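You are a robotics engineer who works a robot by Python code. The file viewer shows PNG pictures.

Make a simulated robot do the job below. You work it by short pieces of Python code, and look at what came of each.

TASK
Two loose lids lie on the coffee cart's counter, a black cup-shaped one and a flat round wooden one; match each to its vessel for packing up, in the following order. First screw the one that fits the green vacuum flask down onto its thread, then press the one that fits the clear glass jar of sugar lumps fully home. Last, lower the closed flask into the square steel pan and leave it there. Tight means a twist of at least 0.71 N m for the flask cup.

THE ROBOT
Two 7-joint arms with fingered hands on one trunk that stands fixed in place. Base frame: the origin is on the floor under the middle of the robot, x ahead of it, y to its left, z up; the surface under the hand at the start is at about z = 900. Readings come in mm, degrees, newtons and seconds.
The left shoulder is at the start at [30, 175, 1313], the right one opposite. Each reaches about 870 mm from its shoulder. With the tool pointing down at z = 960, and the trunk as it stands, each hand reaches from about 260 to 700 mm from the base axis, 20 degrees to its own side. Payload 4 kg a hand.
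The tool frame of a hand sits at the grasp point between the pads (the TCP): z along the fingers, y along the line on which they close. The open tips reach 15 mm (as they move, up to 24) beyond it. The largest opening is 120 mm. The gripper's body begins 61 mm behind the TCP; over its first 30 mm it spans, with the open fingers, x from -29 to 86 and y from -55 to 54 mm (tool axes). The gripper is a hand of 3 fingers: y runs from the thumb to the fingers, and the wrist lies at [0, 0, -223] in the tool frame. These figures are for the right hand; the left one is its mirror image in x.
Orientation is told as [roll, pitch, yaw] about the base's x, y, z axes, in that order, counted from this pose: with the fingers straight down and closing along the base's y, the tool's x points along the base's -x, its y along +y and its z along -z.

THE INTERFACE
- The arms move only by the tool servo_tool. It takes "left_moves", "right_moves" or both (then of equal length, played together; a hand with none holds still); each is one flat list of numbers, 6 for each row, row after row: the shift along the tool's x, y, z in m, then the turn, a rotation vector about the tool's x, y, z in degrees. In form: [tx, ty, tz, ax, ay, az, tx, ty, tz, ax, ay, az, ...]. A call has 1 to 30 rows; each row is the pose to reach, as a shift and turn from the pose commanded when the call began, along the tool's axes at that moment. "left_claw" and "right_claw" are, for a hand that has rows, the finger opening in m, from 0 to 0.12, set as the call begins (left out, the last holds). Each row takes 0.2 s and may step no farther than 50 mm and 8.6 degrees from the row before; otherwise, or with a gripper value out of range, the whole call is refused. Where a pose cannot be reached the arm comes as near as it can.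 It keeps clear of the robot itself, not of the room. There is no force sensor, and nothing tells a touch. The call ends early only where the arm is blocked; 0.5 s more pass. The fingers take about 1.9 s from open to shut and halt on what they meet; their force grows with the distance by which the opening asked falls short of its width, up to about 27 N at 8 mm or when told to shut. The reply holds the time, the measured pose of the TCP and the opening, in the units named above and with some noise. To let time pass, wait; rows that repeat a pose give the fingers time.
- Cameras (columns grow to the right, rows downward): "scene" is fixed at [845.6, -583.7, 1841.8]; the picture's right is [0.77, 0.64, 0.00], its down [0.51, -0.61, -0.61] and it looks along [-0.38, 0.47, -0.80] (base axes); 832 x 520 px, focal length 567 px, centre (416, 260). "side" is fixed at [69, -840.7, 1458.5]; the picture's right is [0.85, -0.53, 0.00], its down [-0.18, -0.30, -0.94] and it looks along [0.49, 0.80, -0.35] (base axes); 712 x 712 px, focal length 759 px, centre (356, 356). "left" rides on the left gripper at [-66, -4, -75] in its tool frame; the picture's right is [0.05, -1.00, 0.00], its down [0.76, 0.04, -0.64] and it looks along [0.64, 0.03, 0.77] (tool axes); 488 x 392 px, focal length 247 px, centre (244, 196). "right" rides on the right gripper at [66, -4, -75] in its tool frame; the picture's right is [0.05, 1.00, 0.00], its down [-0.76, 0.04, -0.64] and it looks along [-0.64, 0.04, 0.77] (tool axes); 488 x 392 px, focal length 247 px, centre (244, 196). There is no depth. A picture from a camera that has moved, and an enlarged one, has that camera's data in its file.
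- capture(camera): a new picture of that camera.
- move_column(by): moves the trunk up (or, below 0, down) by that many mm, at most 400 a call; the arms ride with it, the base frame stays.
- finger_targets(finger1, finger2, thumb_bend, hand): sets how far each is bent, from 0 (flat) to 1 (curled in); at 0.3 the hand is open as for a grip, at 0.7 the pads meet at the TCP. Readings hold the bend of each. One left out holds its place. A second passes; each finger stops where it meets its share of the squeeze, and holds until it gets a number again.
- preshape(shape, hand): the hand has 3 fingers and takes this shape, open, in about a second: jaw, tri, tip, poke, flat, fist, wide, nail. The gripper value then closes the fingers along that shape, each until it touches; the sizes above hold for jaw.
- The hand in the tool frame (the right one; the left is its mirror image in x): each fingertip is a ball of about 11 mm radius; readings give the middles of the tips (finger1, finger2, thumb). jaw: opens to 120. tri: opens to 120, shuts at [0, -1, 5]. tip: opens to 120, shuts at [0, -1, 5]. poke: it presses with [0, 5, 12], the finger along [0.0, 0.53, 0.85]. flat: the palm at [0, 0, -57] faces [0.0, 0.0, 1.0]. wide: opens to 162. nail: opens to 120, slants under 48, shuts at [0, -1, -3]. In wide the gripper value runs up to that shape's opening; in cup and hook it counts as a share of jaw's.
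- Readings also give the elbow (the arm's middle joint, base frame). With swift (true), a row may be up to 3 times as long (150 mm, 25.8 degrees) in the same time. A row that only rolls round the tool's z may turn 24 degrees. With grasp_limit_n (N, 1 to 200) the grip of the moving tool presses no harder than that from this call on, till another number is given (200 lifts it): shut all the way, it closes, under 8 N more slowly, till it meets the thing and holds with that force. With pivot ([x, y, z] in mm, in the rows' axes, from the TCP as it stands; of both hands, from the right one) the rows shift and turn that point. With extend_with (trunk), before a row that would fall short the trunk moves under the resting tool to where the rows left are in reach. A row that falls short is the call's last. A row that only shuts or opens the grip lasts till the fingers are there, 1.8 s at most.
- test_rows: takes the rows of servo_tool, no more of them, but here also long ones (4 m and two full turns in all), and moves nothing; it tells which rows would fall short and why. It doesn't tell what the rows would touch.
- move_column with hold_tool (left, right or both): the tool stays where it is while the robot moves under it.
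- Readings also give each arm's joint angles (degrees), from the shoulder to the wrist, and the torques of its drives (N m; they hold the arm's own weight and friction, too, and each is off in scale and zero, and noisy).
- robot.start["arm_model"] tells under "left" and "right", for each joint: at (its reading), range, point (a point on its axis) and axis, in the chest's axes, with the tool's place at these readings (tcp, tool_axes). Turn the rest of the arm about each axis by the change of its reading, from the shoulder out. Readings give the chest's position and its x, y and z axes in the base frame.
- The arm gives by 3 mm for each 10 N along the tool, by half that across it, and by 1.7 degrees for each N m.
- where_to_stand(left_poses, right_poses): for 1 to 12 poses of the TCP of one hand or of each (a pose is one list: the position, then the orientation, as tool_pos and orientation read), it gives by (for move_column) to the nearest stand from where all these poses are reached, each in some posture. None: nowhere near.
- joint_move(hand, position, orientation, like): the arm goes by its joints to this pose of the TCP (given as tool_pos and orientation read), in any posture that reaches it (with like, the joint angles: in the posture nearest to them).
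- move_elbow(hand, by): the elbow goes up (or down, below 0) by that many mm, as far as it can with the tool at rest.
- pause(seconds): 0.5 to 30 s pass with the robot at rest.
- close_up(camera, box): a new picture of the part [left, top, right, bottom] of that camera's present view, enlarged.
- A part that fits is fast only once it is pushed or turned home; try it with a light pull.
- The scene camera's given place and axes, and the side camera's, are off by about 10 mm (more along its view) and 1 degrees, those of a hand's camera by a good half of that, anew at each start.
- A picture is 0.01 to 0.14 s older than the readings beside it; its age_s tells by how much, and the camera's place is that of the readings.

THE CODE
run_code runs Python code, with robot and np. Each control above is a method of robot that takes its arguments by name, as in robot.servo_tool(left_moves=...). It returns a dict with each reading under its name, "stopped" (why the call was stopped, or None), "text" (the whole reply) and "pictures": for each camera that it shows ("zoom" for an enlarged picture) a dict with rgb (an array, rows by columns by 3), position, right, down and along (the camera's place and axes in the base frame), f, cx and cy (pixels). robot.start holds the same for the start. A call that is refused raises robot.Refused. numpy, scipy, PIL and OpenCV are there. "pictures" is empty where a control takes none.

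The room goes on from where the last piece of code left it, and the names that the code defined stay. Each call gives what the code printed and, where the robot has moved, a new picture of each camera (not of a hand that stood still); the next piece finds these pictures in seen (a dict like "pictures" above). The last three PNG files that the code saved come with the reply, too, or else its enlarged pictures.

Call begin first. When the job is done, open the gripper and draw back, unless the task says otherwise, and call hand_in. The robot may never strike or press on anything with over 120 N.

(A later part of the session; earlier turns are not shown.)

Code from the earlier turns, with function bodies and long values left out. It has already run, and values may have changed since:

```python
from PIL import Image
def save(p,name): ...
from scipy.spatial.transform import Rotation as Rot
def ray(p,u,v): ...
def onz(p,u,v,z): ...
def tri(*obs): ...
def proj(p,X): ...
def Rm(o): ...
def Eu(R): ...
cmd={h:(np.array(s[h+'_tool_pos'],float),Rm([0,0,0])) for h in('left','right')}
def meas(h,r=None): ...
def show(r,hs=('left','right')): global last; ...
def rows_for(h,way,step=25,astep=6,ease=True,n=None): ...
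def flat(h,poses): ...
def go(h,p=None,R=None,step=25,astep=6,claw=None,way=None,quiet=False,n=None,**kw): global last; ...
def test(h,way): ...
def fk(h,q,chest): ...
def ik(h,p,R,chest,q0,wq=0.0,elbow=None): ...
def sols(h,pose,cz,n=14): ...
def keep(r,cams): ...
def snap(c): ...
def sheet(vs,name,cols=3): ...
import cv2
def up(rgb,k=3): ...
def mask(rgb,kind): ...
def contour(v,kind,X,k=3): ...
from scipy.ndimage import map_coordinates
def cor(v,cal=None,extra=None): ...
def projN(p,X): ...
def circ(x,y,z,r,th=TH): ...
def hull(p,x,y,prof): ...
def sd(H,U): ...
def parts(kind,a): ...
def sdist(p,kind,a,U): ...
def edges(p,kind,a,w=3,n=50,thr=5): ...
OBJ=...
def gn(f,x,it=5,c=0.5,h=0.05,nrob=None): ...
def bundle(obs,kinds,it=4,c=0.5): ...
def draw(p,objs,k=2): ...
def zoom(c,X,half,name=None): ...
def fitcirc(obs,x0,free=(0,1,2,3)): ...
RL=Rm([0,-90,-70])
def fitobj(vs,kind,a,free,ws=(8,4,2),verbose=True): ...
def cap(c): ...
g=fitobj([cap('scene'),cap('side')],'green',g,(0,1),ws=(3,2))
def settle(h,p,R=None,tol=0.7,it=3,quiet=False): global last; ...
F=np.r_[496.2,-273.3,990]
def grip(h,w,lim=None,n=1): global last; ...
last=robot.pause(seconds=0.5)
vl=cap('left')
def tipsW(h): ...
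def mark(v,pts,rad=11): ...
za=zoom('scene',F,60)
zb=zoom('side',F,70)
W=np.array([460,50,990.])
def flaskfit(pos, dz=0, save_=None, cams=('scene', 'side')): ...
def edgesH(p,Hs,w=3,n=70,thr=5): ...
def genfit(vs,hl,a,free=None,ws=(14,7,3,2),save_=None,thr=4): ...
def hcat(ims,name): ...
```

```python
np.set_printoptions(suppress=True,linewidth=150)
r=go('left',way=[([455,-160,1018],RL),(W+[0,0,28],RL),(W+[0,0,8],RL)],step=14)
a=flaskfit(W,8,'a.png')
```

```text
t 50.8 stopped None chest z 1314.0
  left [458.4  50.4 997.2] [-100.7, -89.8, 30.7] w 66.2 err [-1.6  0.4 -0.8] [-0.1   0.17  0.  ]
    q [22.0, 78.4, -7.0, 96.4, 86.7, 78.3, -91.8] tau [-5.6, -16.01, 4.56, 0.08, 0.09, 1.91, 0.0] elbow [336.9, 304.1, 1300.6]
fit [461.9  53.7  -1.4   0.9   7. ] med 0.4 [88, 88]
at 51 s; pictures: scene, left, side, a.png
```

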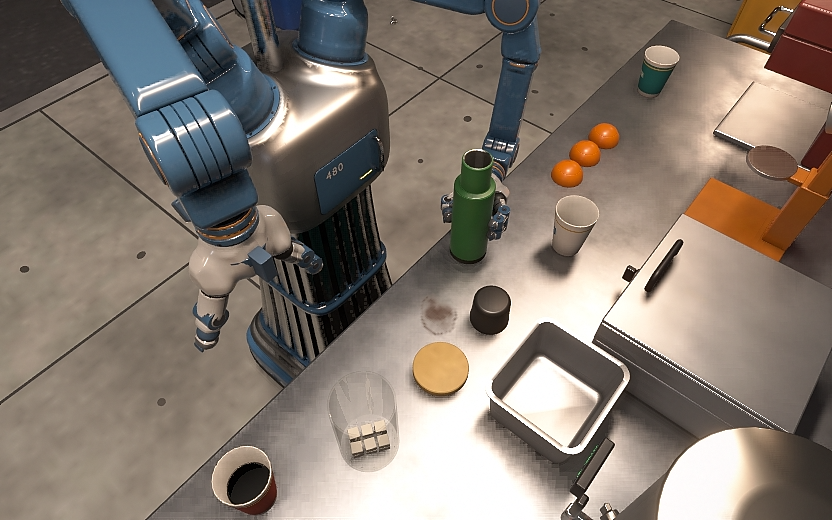

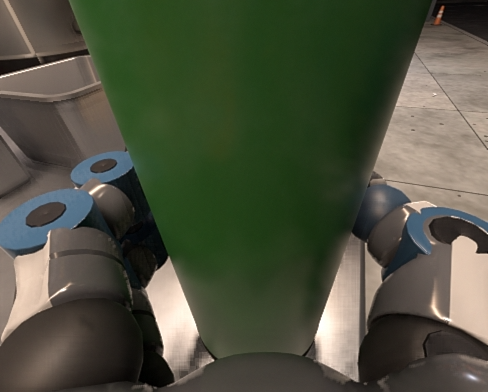

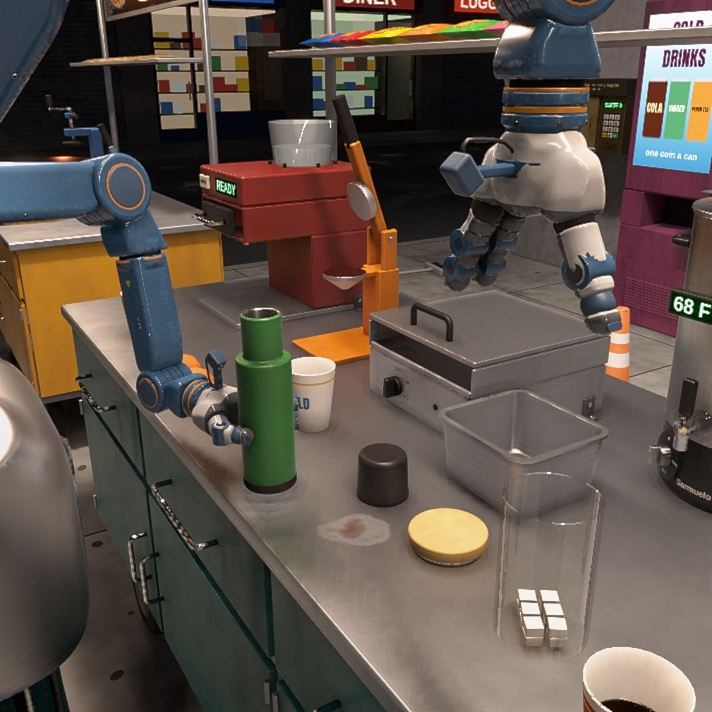

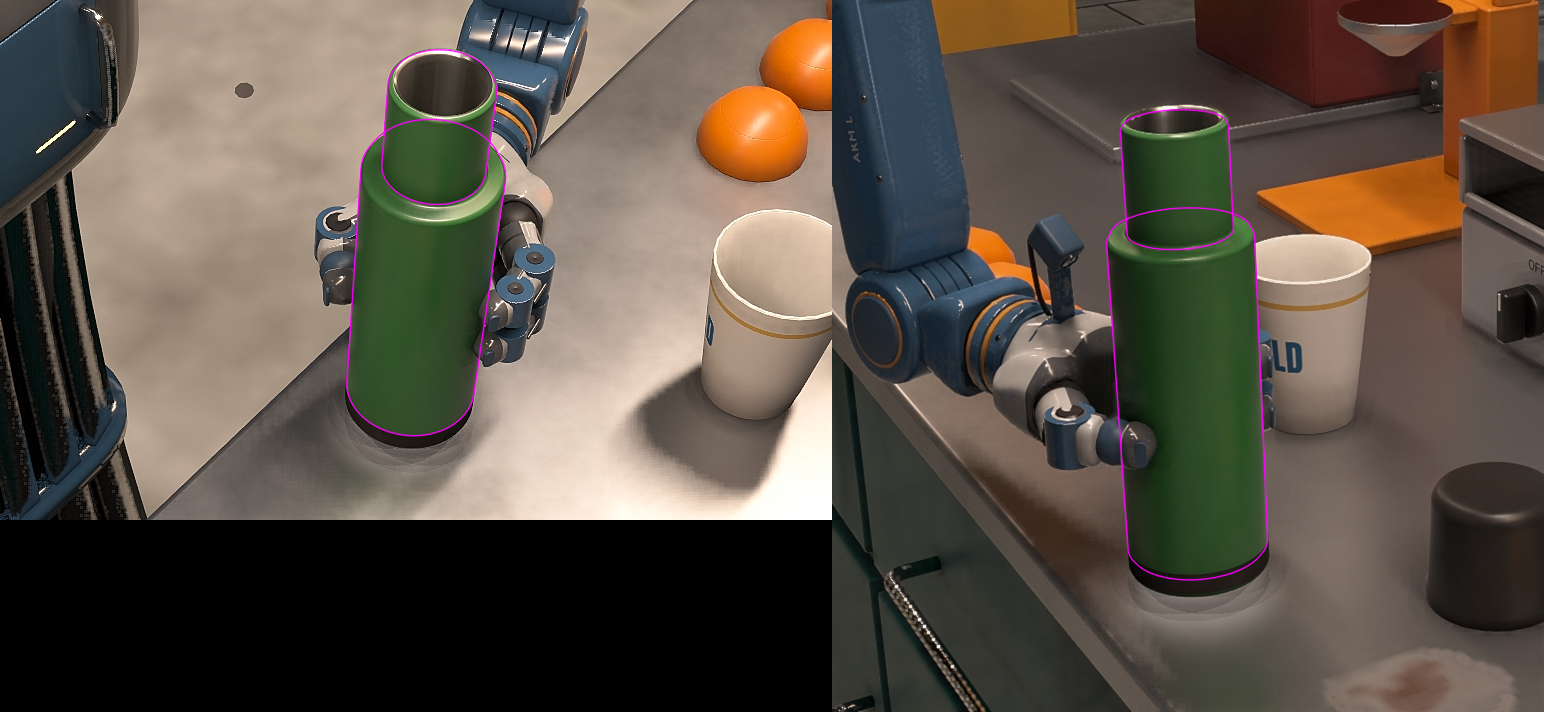

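```python
r=go('left',W+[0,0,0],step=3)
a=flaskfit(a[:2],0)
C=np.array([589.6,-49.2,938.])
test('right',[([560,-200,1300],Rm([0,0,0])),([*C[:2],1200],Rm([0,0,0])),(C,Rm([0,0,0])),([*C[:2],1240],Rm([0,0,0])),([460,53,1240],Rm([0,0,115])),([460,53,1130],Rm([0,0,115]))])
```

```text
t 51.8 stopped None chest z 1314.1
  left [459.1  50.9 990.9] [-99.6, -89.6, 29.7] w 66.2 err [-0.9  0.9  0.9] [-0.2   0.35  0.1 ]
    q [22.4, 79.6, -7.1, 94.9, 86.5, 78.5, -91.4] tau [-4.76, -15.16, 3.13, -0.06, 0.15, 1.13, 0.0] elbow [338.1, 308.6, 1293.2]
fit [461.9  54.3  -0.9   0.4  -0.1] med 0.45 [91, 89]
every row is in reach
right fingertips at the last pose, as now bent (base frame): [[402.0, 10.0, 1126.0], [390.0, 37.0, 1126.0], [525.0, 84.0, 1128.0]]
at 52 s; pictures: scene, left, side, 107_zoom.png, 108_zoom.png
```

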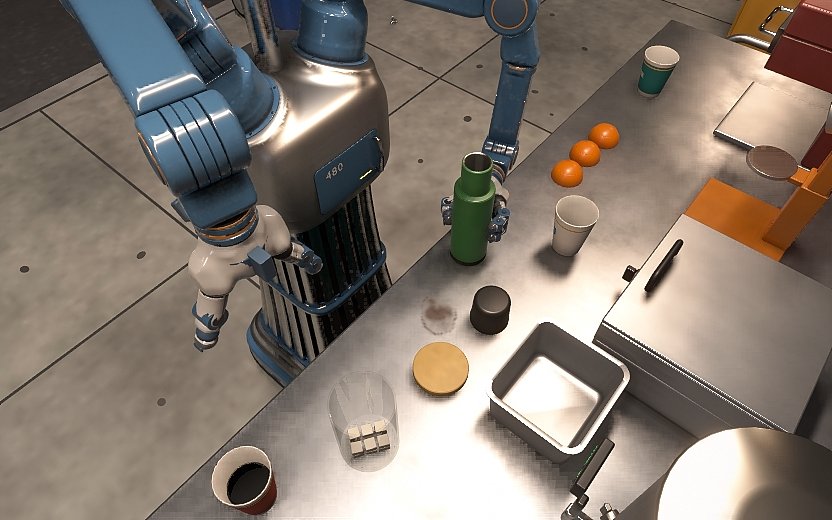

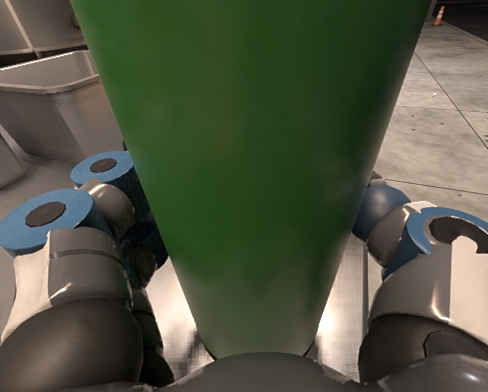

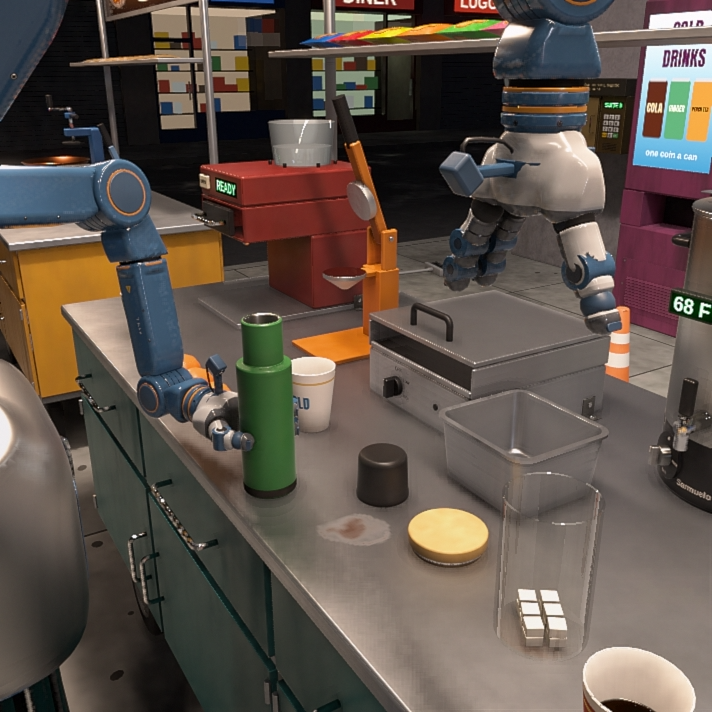

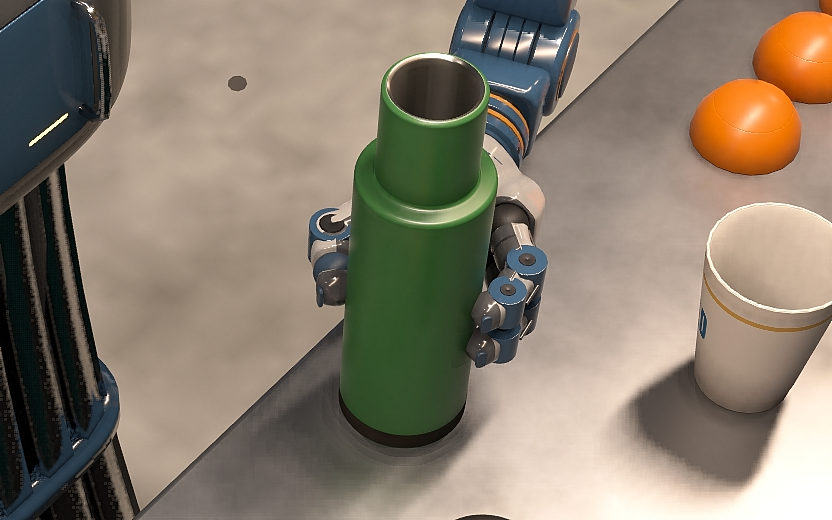

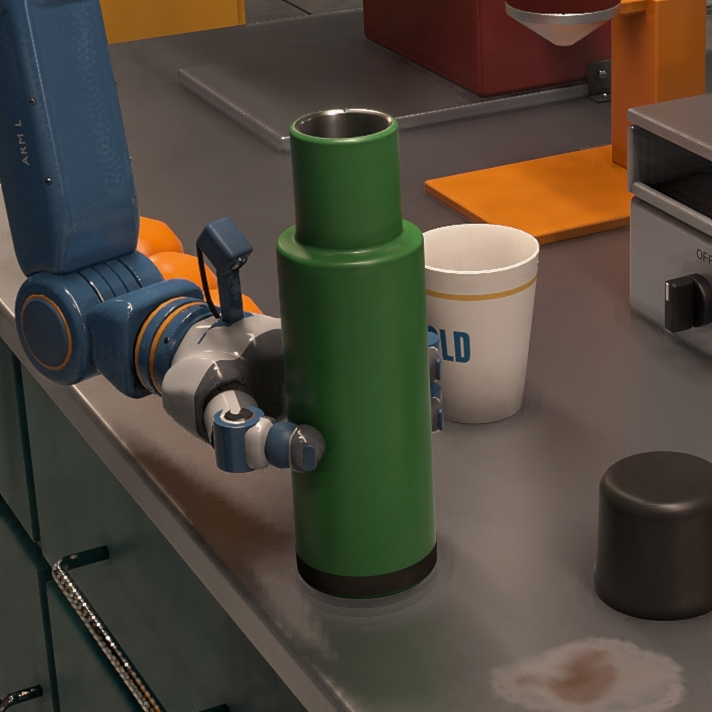

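```python
RD=Rm([0,0,0])
r=go('right',way=[([560,-200,1280],RD),([*C[:2],1180],RD),([*C[:2],1040],RD)],step=25,claw=105)
last=robot.pause(seconds=0.5); show(last)
vr=cap('right'); vs=[cap('scene'),cap('side')]
fitobj(vs,'black',OBJ['black'],(0,1),ws=(3,2)); fitobj([vr],'black',OBJ['black'],(0,1))
```

```text
t 57.1 stopped None chest z 1314.0
  right [ 589.2  -49.8 1038.9] [0.1, 0.0, 0.1] w 105.2 err [-0.4 -0.6 -1.1] [0.1 0.  0.1]
    q [-8.3, 67.6, 3.1, 66.1, -28.6, 53.4, -61.7] tau [-5.64, -18.72, 1.65, -5.16, -0.09, -0.15, 0.07] elbow [348.1, -160.2, 1420.4]
t 57.6 stopped None chest z 1314.0
  left [458.6  50.9 990.9] [-92.1, -89.8, 22.2] w 66.2 err [-1.4  0.9  0.9] [-0.08  0.19  0.1 ]
    q [22.4, 79.5, -7.0, 95.0, 86.5, 78.4, -91.7] tau [-4.73, -13.81, 2.73, -0.14, -0.02, 0.68, 0.04] elbow [338.1, 308.6, 1293.2]
  right [ 589.2  -49.9 1039.2] [0.1, -0.1, 0.0] w 105.2 err [-0.4 -0.7 -0.8] [ 0.1 -0.1  0. ]
    q [-8.3, 67.5, 3.1, 66.2, -28.6, 53.4, -61.7] tau [-5.91, -18.56, 1.9, -5.35, -0.12, -0.1, 0.11] elbow [346.1, -163.5, 1419.0]
black [589.6 -49.4 965.1  37.5 899.3  34.2] med 0.23 95
black [586.6 -51.  965.1  37.5 899.3  34.2] med 0.87 50
at 58 s; pictures: scene, right, left, side
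```

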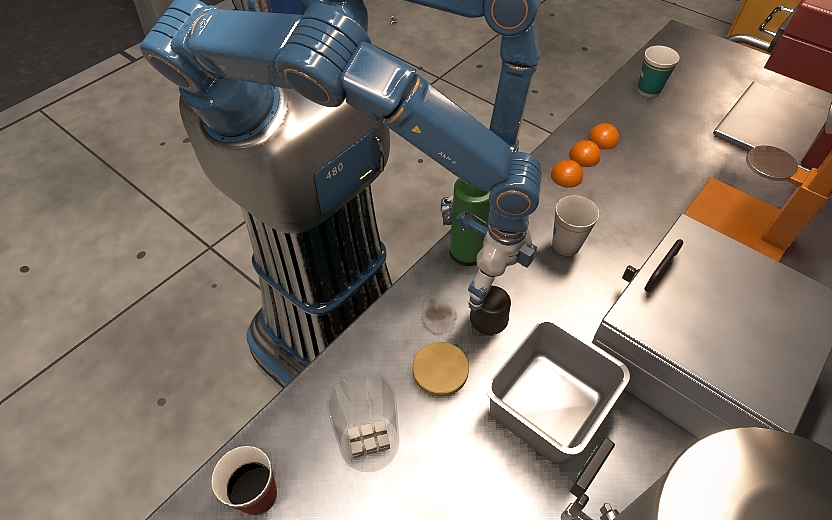

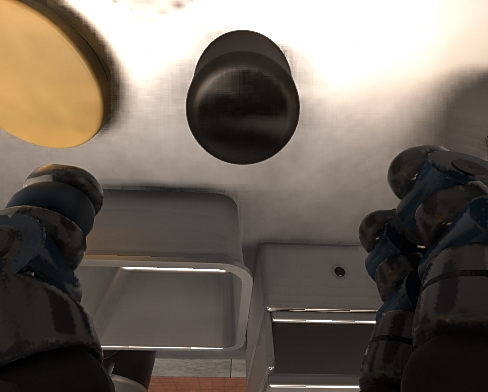

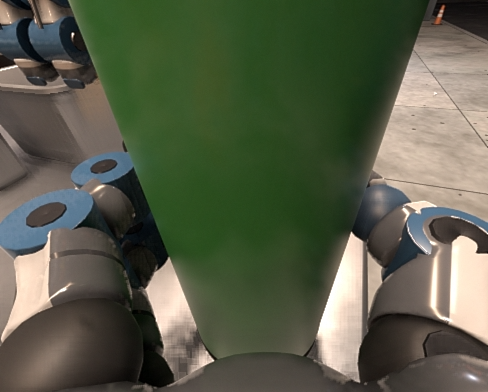

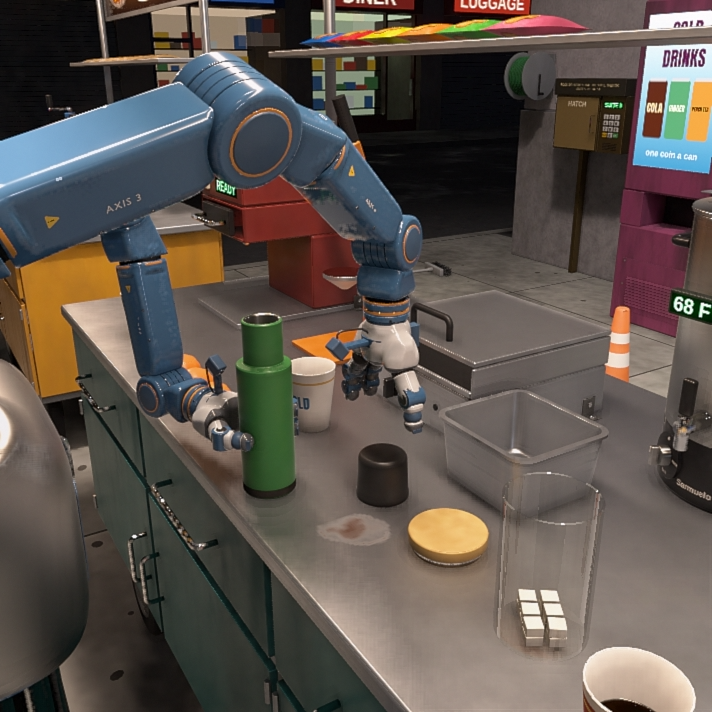

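```python
C=np.array([588.8,-49.8,944.])
r=go('right',[*C[:2],985],step=12)
b=fitobj([cap('scene'),cap('side')],'black',OBJ['black'],(0,1),ws=(3,2))
if np.linalg.norm(b[:2]-C[:2])<3:
    r=go('right',C,step=10); settle('right',C)
    grip('right',82); grip('right',0,5); grip('right',0,200,n=4); show(last,('right',))
    za=zoom('scene',C,50); zb=zoom('side',C,70); hcat([mark(za,tipsW('right')),mark(zb,tipsW('right'))],'a.png')
```

```text
t 59.1 stopped None chest z 1314.0
  right [589.6 -49.1 984.9] [0.1, 0.0, 0.0] w 105.2 err [ 0.8  0.7 -0.1] [0.1 0.  0. ]
    q [-7.1, 74.0, 2.3, 63.2, -29.4, 49.6, -61.7] tau [-6.02, -18.96, 1.56, -5.06, -0.13, -0.24, 0.17] elbow [356.6, -154.0, 1383.9]
black [589.5 -49.4 965.1  37.5 899.3  34.2] med 0.24 83
t 60.5 stopped None chest z 1314.0
  right [587.7 -48.7 946.6] [0.1, 0.0, 0.1] w 105.2 err [-1.1  1.1  2.6] [0.1 0.  0.1]
    q [-6.2, 79.1, 1.7, 60.1, -30.0, 47.3, -61.8] tau [-5.91, -19.57, 1.44, -4.72, -0.11, -0.21, 0.17] elbow [361.8, -149.6, 1351.4]
t 61.4 stopped None chest z 1314.0
  right [588.9 -50.4 944.1] [0.1, -0.1, 0.0] w 105.2 err [-0.5  0.1  1.5] [ 0.1 -0.1  0. ]
    q [-6.0, 79.3, 1.7, 59.9, -30.0, 47.2, -61.9] tau [-5.87, -19.39, 1.77, -4.81, -0.06, -0.13, 0.12] elbow [361.7, -151.0, 1351.3]
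   to target [ 0.1 -0.6  0.1]
grip right w 82.1 bend [0.43, 0.43, 0.43] tips [[14.3, 51.1, 4.7], [-14.7, 50.4, 4.7], [0.1, -53.0, 3.8]] None
grip right w 67.0 bend [0.47, 0.48, 0.47] tips [[14.7, 43.8, 4.6], [-14.8, 43.4, 5.8], [0.1, -45.9, 4.2]] None
grip right w 63.6 bend [0.48, 0.49, 0.49] tips [[14.6, 43.7, 5.0], [-16.3, 42.9, 5.5], [-0.2, -43.0, 3.9]] None
t 65.2 stopped None chest z 1314.0
  right [588.9 -50.5 943.9] [0.1, -0.1, 0.0] w 63.6 err [-0.5  0.   1.3] [ 0.1 -0.1  0. ]
    q [-5.9, 79.3, 1.7, 59.8, -30.0, 47.2, -61.9] tau [-5.9, -18.96, 1.28, -5.16, -0.05, -0.17, 0.11] elbow [361.7, -151.0, 1351.3]
at 65 s; pictures: scene, right, side, a.png
```

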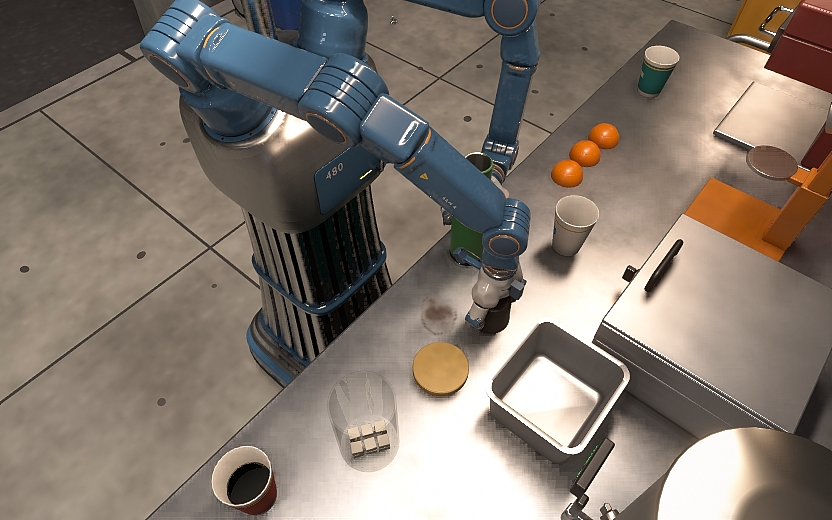

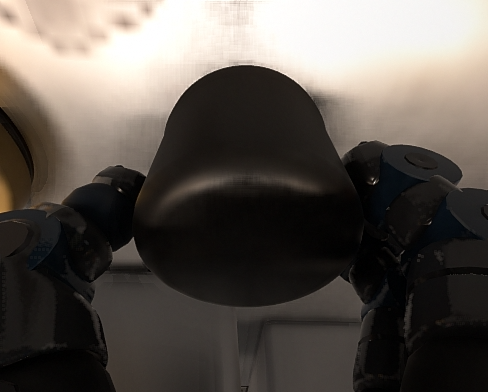

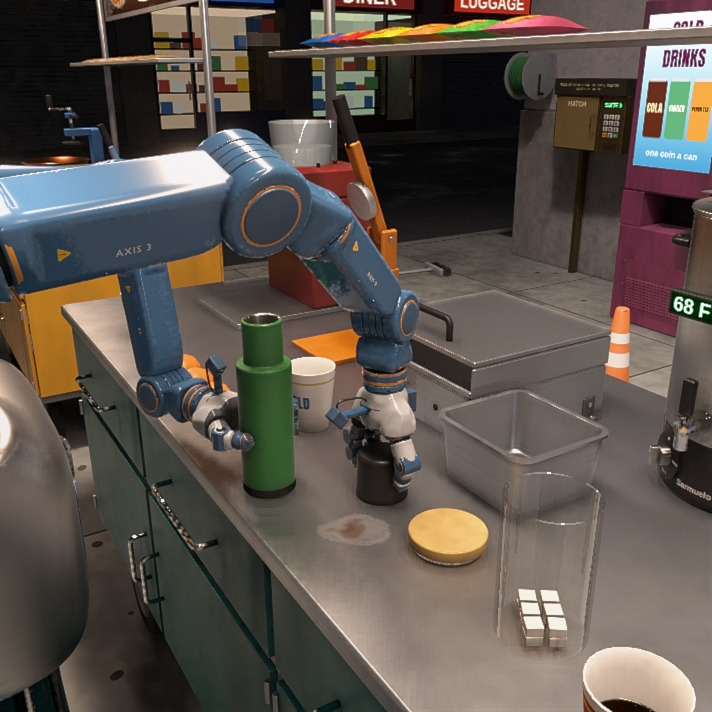

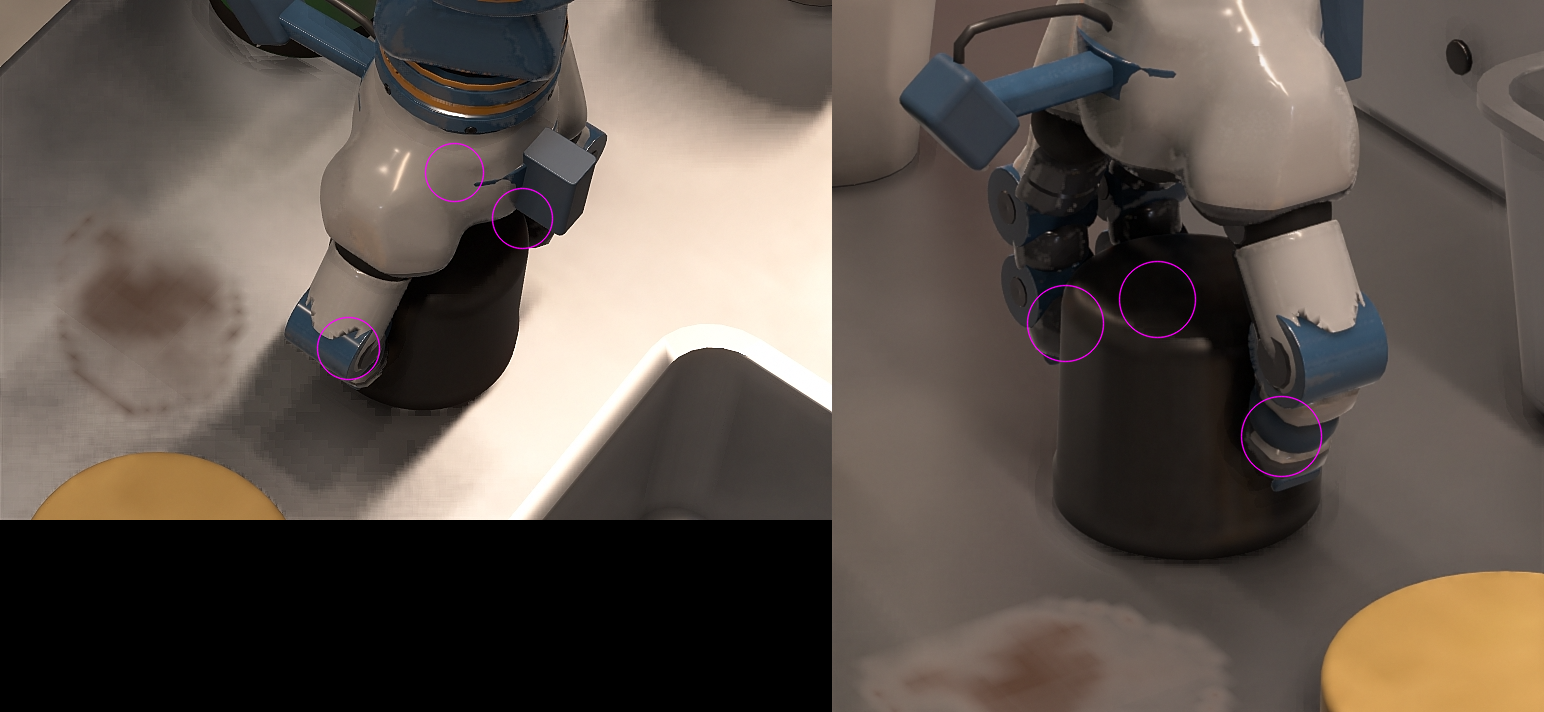

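```python
ref_cup=cap('right')
r=go('right',[*C[:2],975],step=8,quiet=True)
r=go('right',way=[([*C[:2],1240],RD),([460,53,1240],Rm([0,0,-30])),([460,53,1225],Rm([0,0,-30]))],step=20)
last=robot.pause(seconds=0.5); show(last)
za=zoom('scene',[461,54,1175],45); zb=zoom('side',[461,54,1175],62); hcat([za['rgb'],zb['rgb']],'a.png')
```

```text
t 72.0 stopped None chest z 1315.6
  right [ 460.    55.2 1225.6] [0.1, -0.2, -30.0] w 63.5 err [0.  2.2 0.6] [-0.01 -0.22  0.  ]
    q [-30.6, 41.8, 1.1, 89.9, -20.5, 60.6, -16.6] tau [-4.09, -14.92, 1.9, -6.22, -0.1, -0.1, 0.03] elbow [242.6, -131.2, 1568.4]
t 72.5 stopped None chest z 1315.6
  left [458.2  52.3 991.8] [-92.8, -89.8, 22.9] w 66.2 err [-1.8  2.3  1.8] [-0.08  0.18  0.1 ]
    q [22.4, 79.5, -7.0, 95.0, 86.5, 78.4, -91.7] tau [-4.78, -13.75, 2.78, -0.31, 0.07, 0.67, 0.08] elbow [338.1, 308.6, 1293.2]
  right [ 460.1   55.2 1225.8] [0.1, -0.2, -29.9] w 63.5 err [0.1 2.2 0.8] [-0.01 -0.22  0.1 ]
    q [-30.6, 41.8, 1.2, 89.9, -20.5, 60.6, -16.6] tau [-4.24, -14.63, 1.18, -6.24, -0.12, -0.07, 0.12] elbow [242.6, -131.2, 1568.4]
at 72 s; pictures: scene, right, side, a.png
```

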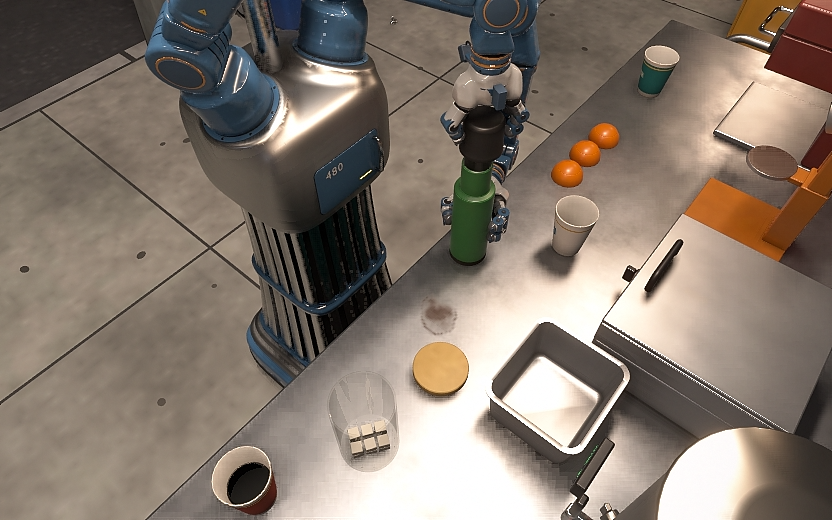

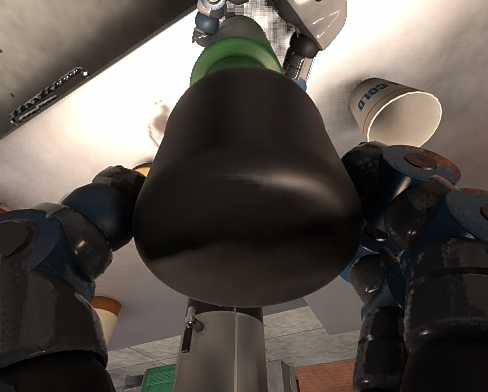

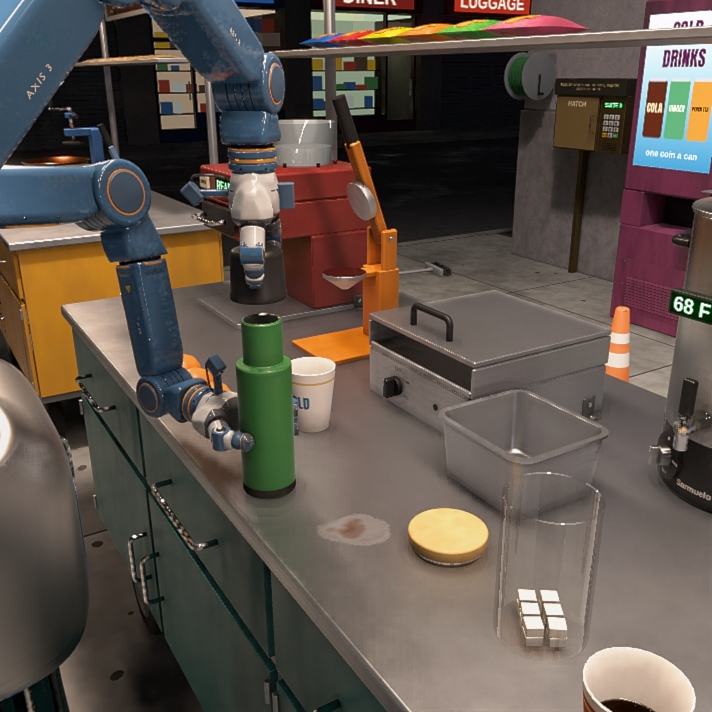

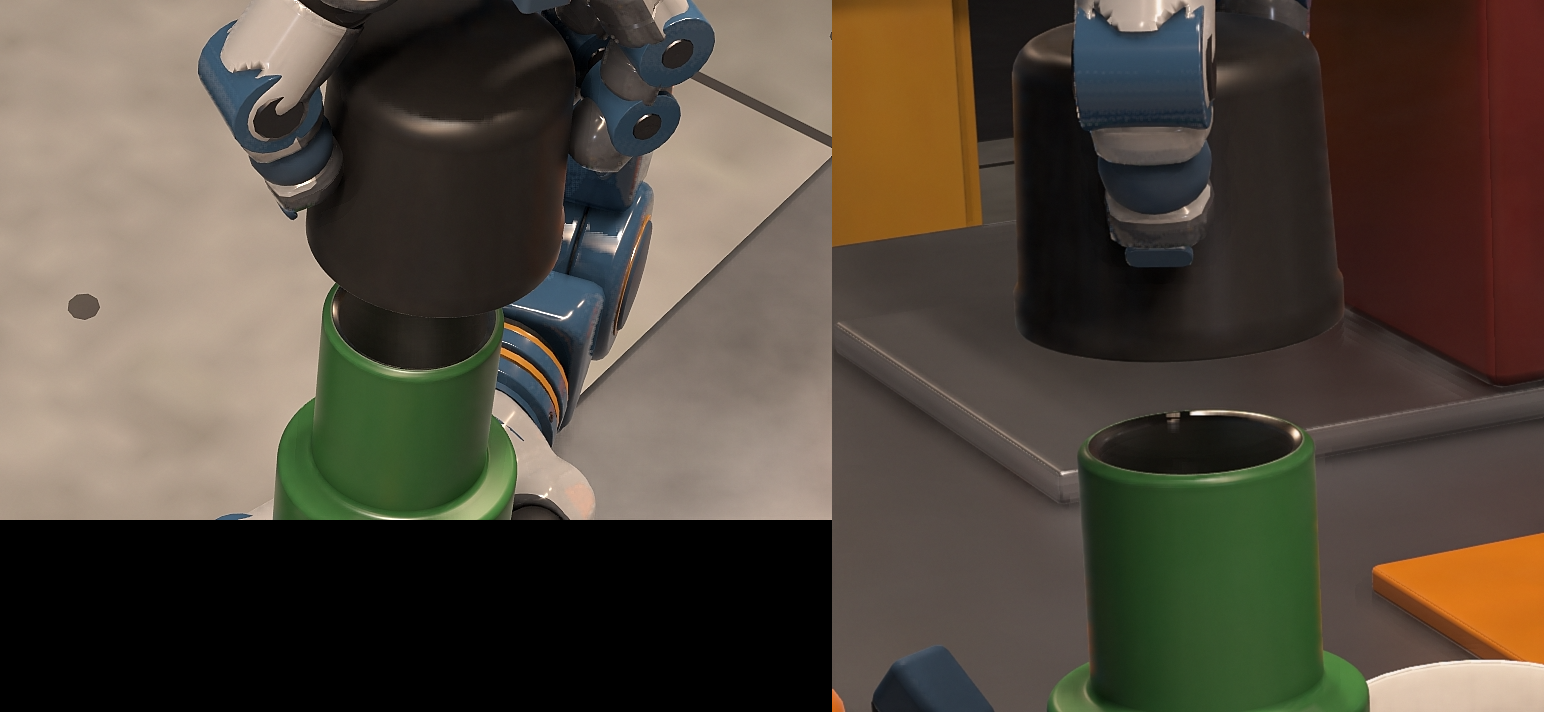

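```python
def posed(prof,a,L):
    Rr=Rot.from_rotvec([-a[4]/L,a[3]/L,0])
    return [Rr.apply(np.concatenate([circ(0,0,z,r) for z,r in pr]))+a[:3] for pr in prof]
def hulls(p,ptsl): return [cv2.convexHull(projN(p,pts).astype(np.float32))[:,0,:].astype(float) for pts in ptsl]
CUP=[37.7,36.0,34.2,8.0]
def cupprof(k): return [[(0,k[0]-.7),(1.5,k[0]),(k[3],k[0]),(k[3]+3,k[1])],[(5,k[1]),(58,k[2]),(62,k[2]-1.3),(64.5,k[2]-3.7),(65.8,k[2]-8)]]
def hcup(p,a): return hulls(p,posed(cupprof(a[5:9]),a,57.3))   # a[3:5] tilt in degrees
NECK=[[(0,26.3),(-2,27.3),(-57,27.3)],[(-57.6,36.1),(-61.6,38.1),(-240,38.1)]]
def hneck(p,a): return hulls(p,posed(NECK,a,57.3))
def cupfit(save_=None,free=(0,1,2,3,4),c0=None,neck=True):
    global NK
    p,R=meas('right'); c=p-[0,0,44.6] if c0 is None else np.array(c0,float)
    ctr=[c[0],c[1],(c[2]+33+1125)/2]
    vs=[zoom('scene',ctr,45),zoom('side',ctr,62)]
    a=genfit(vs,hcup,np.r_[c,0,0,CUP],free=free,ws=(10,6,3,2),save_=save_,thr=3)
    if neck: NK=genfit(vs,hneck,NK,free=(0,1),ws=(8,4,2))
    print('tool',p,'cup in tool',(R.T@(a[:3]-p)).round(1),'tilt in tool',(R.T@[a[3],a[4],0]).round(2),'cup-neck',(a[:3]-NK[:3]).round(1))
    return a
NK=np.array([461,54.7,1153,0,0.])
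a=cupfit('a.png',free=range(9)); CUP=list(a[5:])
r=go('right',R=Rm([0,0,40]),astep=10); a=cupfit()
r=go('right',R=Rm([0,0,115]),astep=10); a=cupfit('b.png')
```

```text
fit [ 461.3   59.7 1183.3   -0.1    1.    38.2   36.8   35.     7.3] med 0.46 [57, 67]
fit [ 460.9   54.5 1153.     0.     0. ] med 0.54 [32, 41]
tool [ 460.1   55.2 1225.8] cup in tool [ 1.4  4.5 42.5] tilt in tool [ 0.59  0.79 -0.  ] cup-neck [ 0.4  5.2 30.3]
t 74.4 stopped None chest z 1315.6
  right [ 459.4   53.4 1226. ] [0.2, -0.1, 40.0] w 63.5 err [-0.6  0.4  1. ] [0.22 0.05 0.  ]
    q [-19.7, 43.0, 17.0, 89.7, -31.4, 64.2, -78.7] tau [-4.42, -14.37, 2.89, -6.01, -0.14, -0.02, 0.09] elbow [264.4, -161.8, 1554.4]
fit [ 460.3   56.8 1183.6   -0.6    0.3   38.2   36.8   35.     7.3] med 0.42 [67, 60]
fit [ 460.9   54.5 1153.     0.     0. ] med 0.56 [36, 39]
tool [ 459.4   53.4 1226. ] cup in tool [-2.8  1.9 42.4] tilt in tool [0.23 0.64 0.  ] cup-neck [-0.6  2.3 30.6]
t 76.3 stopped None chest z 1315.6
  right [ 460.5   53.3 1225.6] [0.2, -0.1, 115.0] w 63.5 err [0.5 0.3 0.6] [0.01 0.22 0.  ]
    q [-9.8, 46.4, 32.4, 89.4, -42.1, 69.5, -146.5] tau [-4.44, -14.2, 3.82, -5.01, -0.14, -0.01, -0.01] elbow [285.9, -188.2, 1530.5]
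fit [ 462.3   54.2 1183.3   -0.3    0.1   38.2   36.8   35.     7.3] med 0.59 [62, 56]
fit [ 460.9   54.5 1153.     0.     0. ] med 0.51 [31, 40]
tool [ 460.5   53.3 1225.6] cup in tool [ 0.1 -2.1 42.3] tilt in tool [-0.21  0.21  0.  ] cup-neck [ 1.4 -0.4 30.3]
at 76 s; pictures: scene, right, side, a.png, b.png
```

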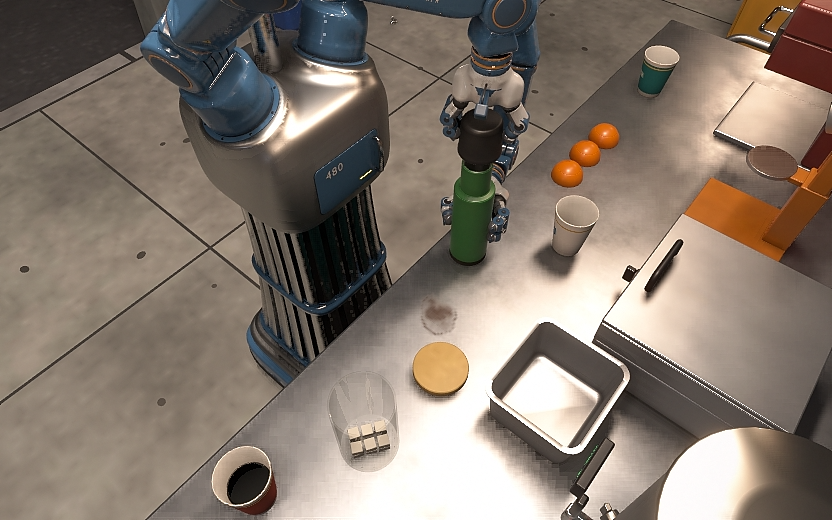

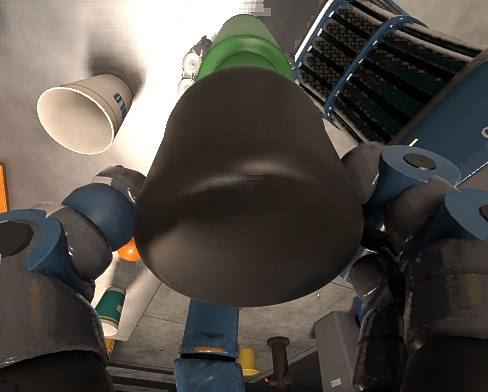

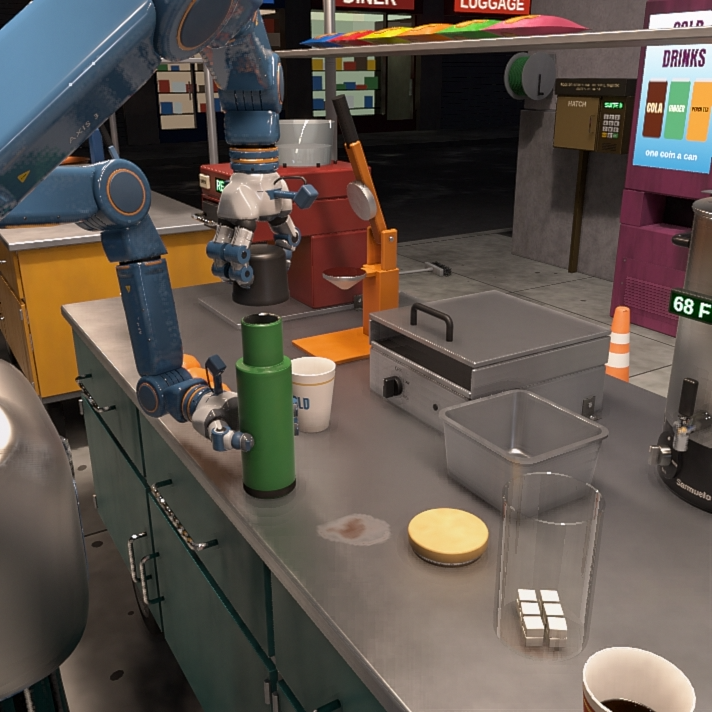

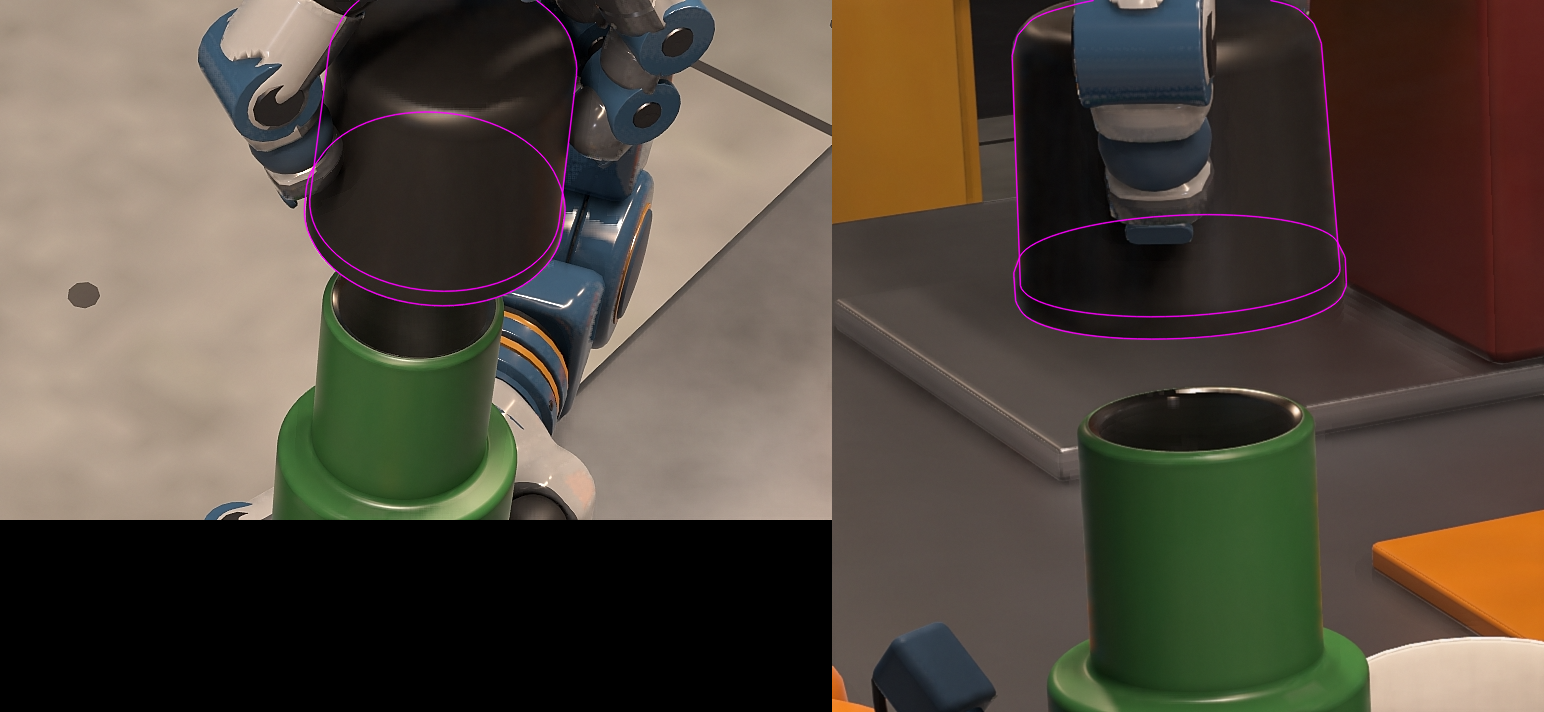

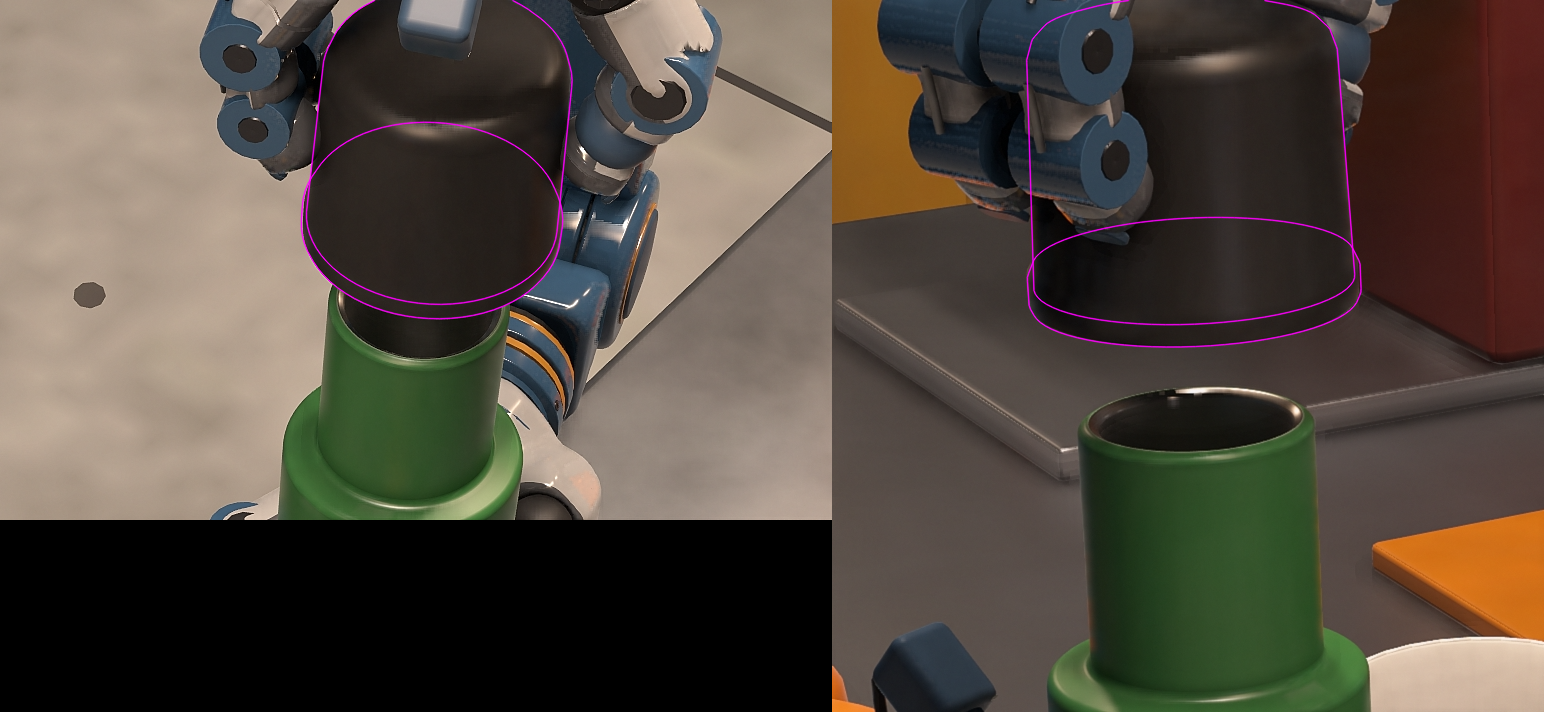

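```python
r=go('right',cmd['right'][0]+[-1.4,0.4,-24],step=6); a=cupfit()
d=NK[:2]-a[:2]
r=go('right',cmd['right'][0]+[d[0]*.8,d[1]*.8,-3],step=6,quiet=True)
r=go('right',cmd['right'][0]+[0,0,-22],step=4); a=cupfit('a.png'); show(last,('left',))
```

```text
t 77.5 stopped None chest z 1315.6
  right [ 458.5   53.3 1202. ] [0.2, -0.1, 115.0] w 63.5 err [-0.1 -0.1  1. ] [0.01 0.22 0.  ]
    q [-9.4, 47.8, 31.3, 91.6, -43.6, 66.2, -145.2] tau [-4.65, -14.69, 3.3, -4.64, -0.16, -0.15, 0.15] elbow [291.1, -187.7, 1526.1]
fit [ 460.3   54.9 1159.5   -0.4   -1.    38.2   36.8   35.     7.3] med 0.46 [74, 64]
fit [ 461.    54.6 1153.     0.     0. ] med 0.56 [24, 35]
tool [ 458.5   53.3 1202. ] cup in tool [-0.6 -2.4 42.5] tilt in tool [0.77 0.8  0.  ] cup-neck [-0.7  0.3  6.5]
t 79.8 stopped None chest z 1315.6
  right [ 457.8   54.3 1175.8] [0.2, -0.1, 115.0] w 63.5 err [-1.4  1.1 -0.2] [0.01 0.22 0.  ]
    q [-9.2, 49.7, 30.1, 93.0, -45.3, 63.2, -144.0] tau [-5.0, -15.4, 3.71, -4.45, 0.03, -0.04, 0.07] elbow [299.2, -185.3, 1514.5]
fit [ 459.9   54.7 1133.4   -0.5   -0.1   38.2   36.8   35.     7.3] med 0.37 [71, 56]
fit [ 461.    54.6 1153.     0.     0. ] med 0.5 [21, 25]
tool [ 457.8   54.3 1175.8] cup in tool [ 0.6 -2.2 42.4] tilt in tool [-0.11  0.47  0.  ] cup-neck [ -1.1   0.1 -19.6]
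t 79.8 stopped None chest z 1315.6
  left [458.2  52.3 991.8] [-92.8, -89.8, 22.8] w 66.2 err [-1.8  2.3  1.8] [-0.08  0.18  0.  ]
    q [22.4, 79.5, -7.0, 95.1, 86.5, 78.4, -91.7] tau [-4.57, -13.92, 2.91, -0.41, 0.15, 0.68, 0.05] elbow [338.1, 308.6, 1293.2]
at 80 s; pictures: scene, right, side, a.png
```

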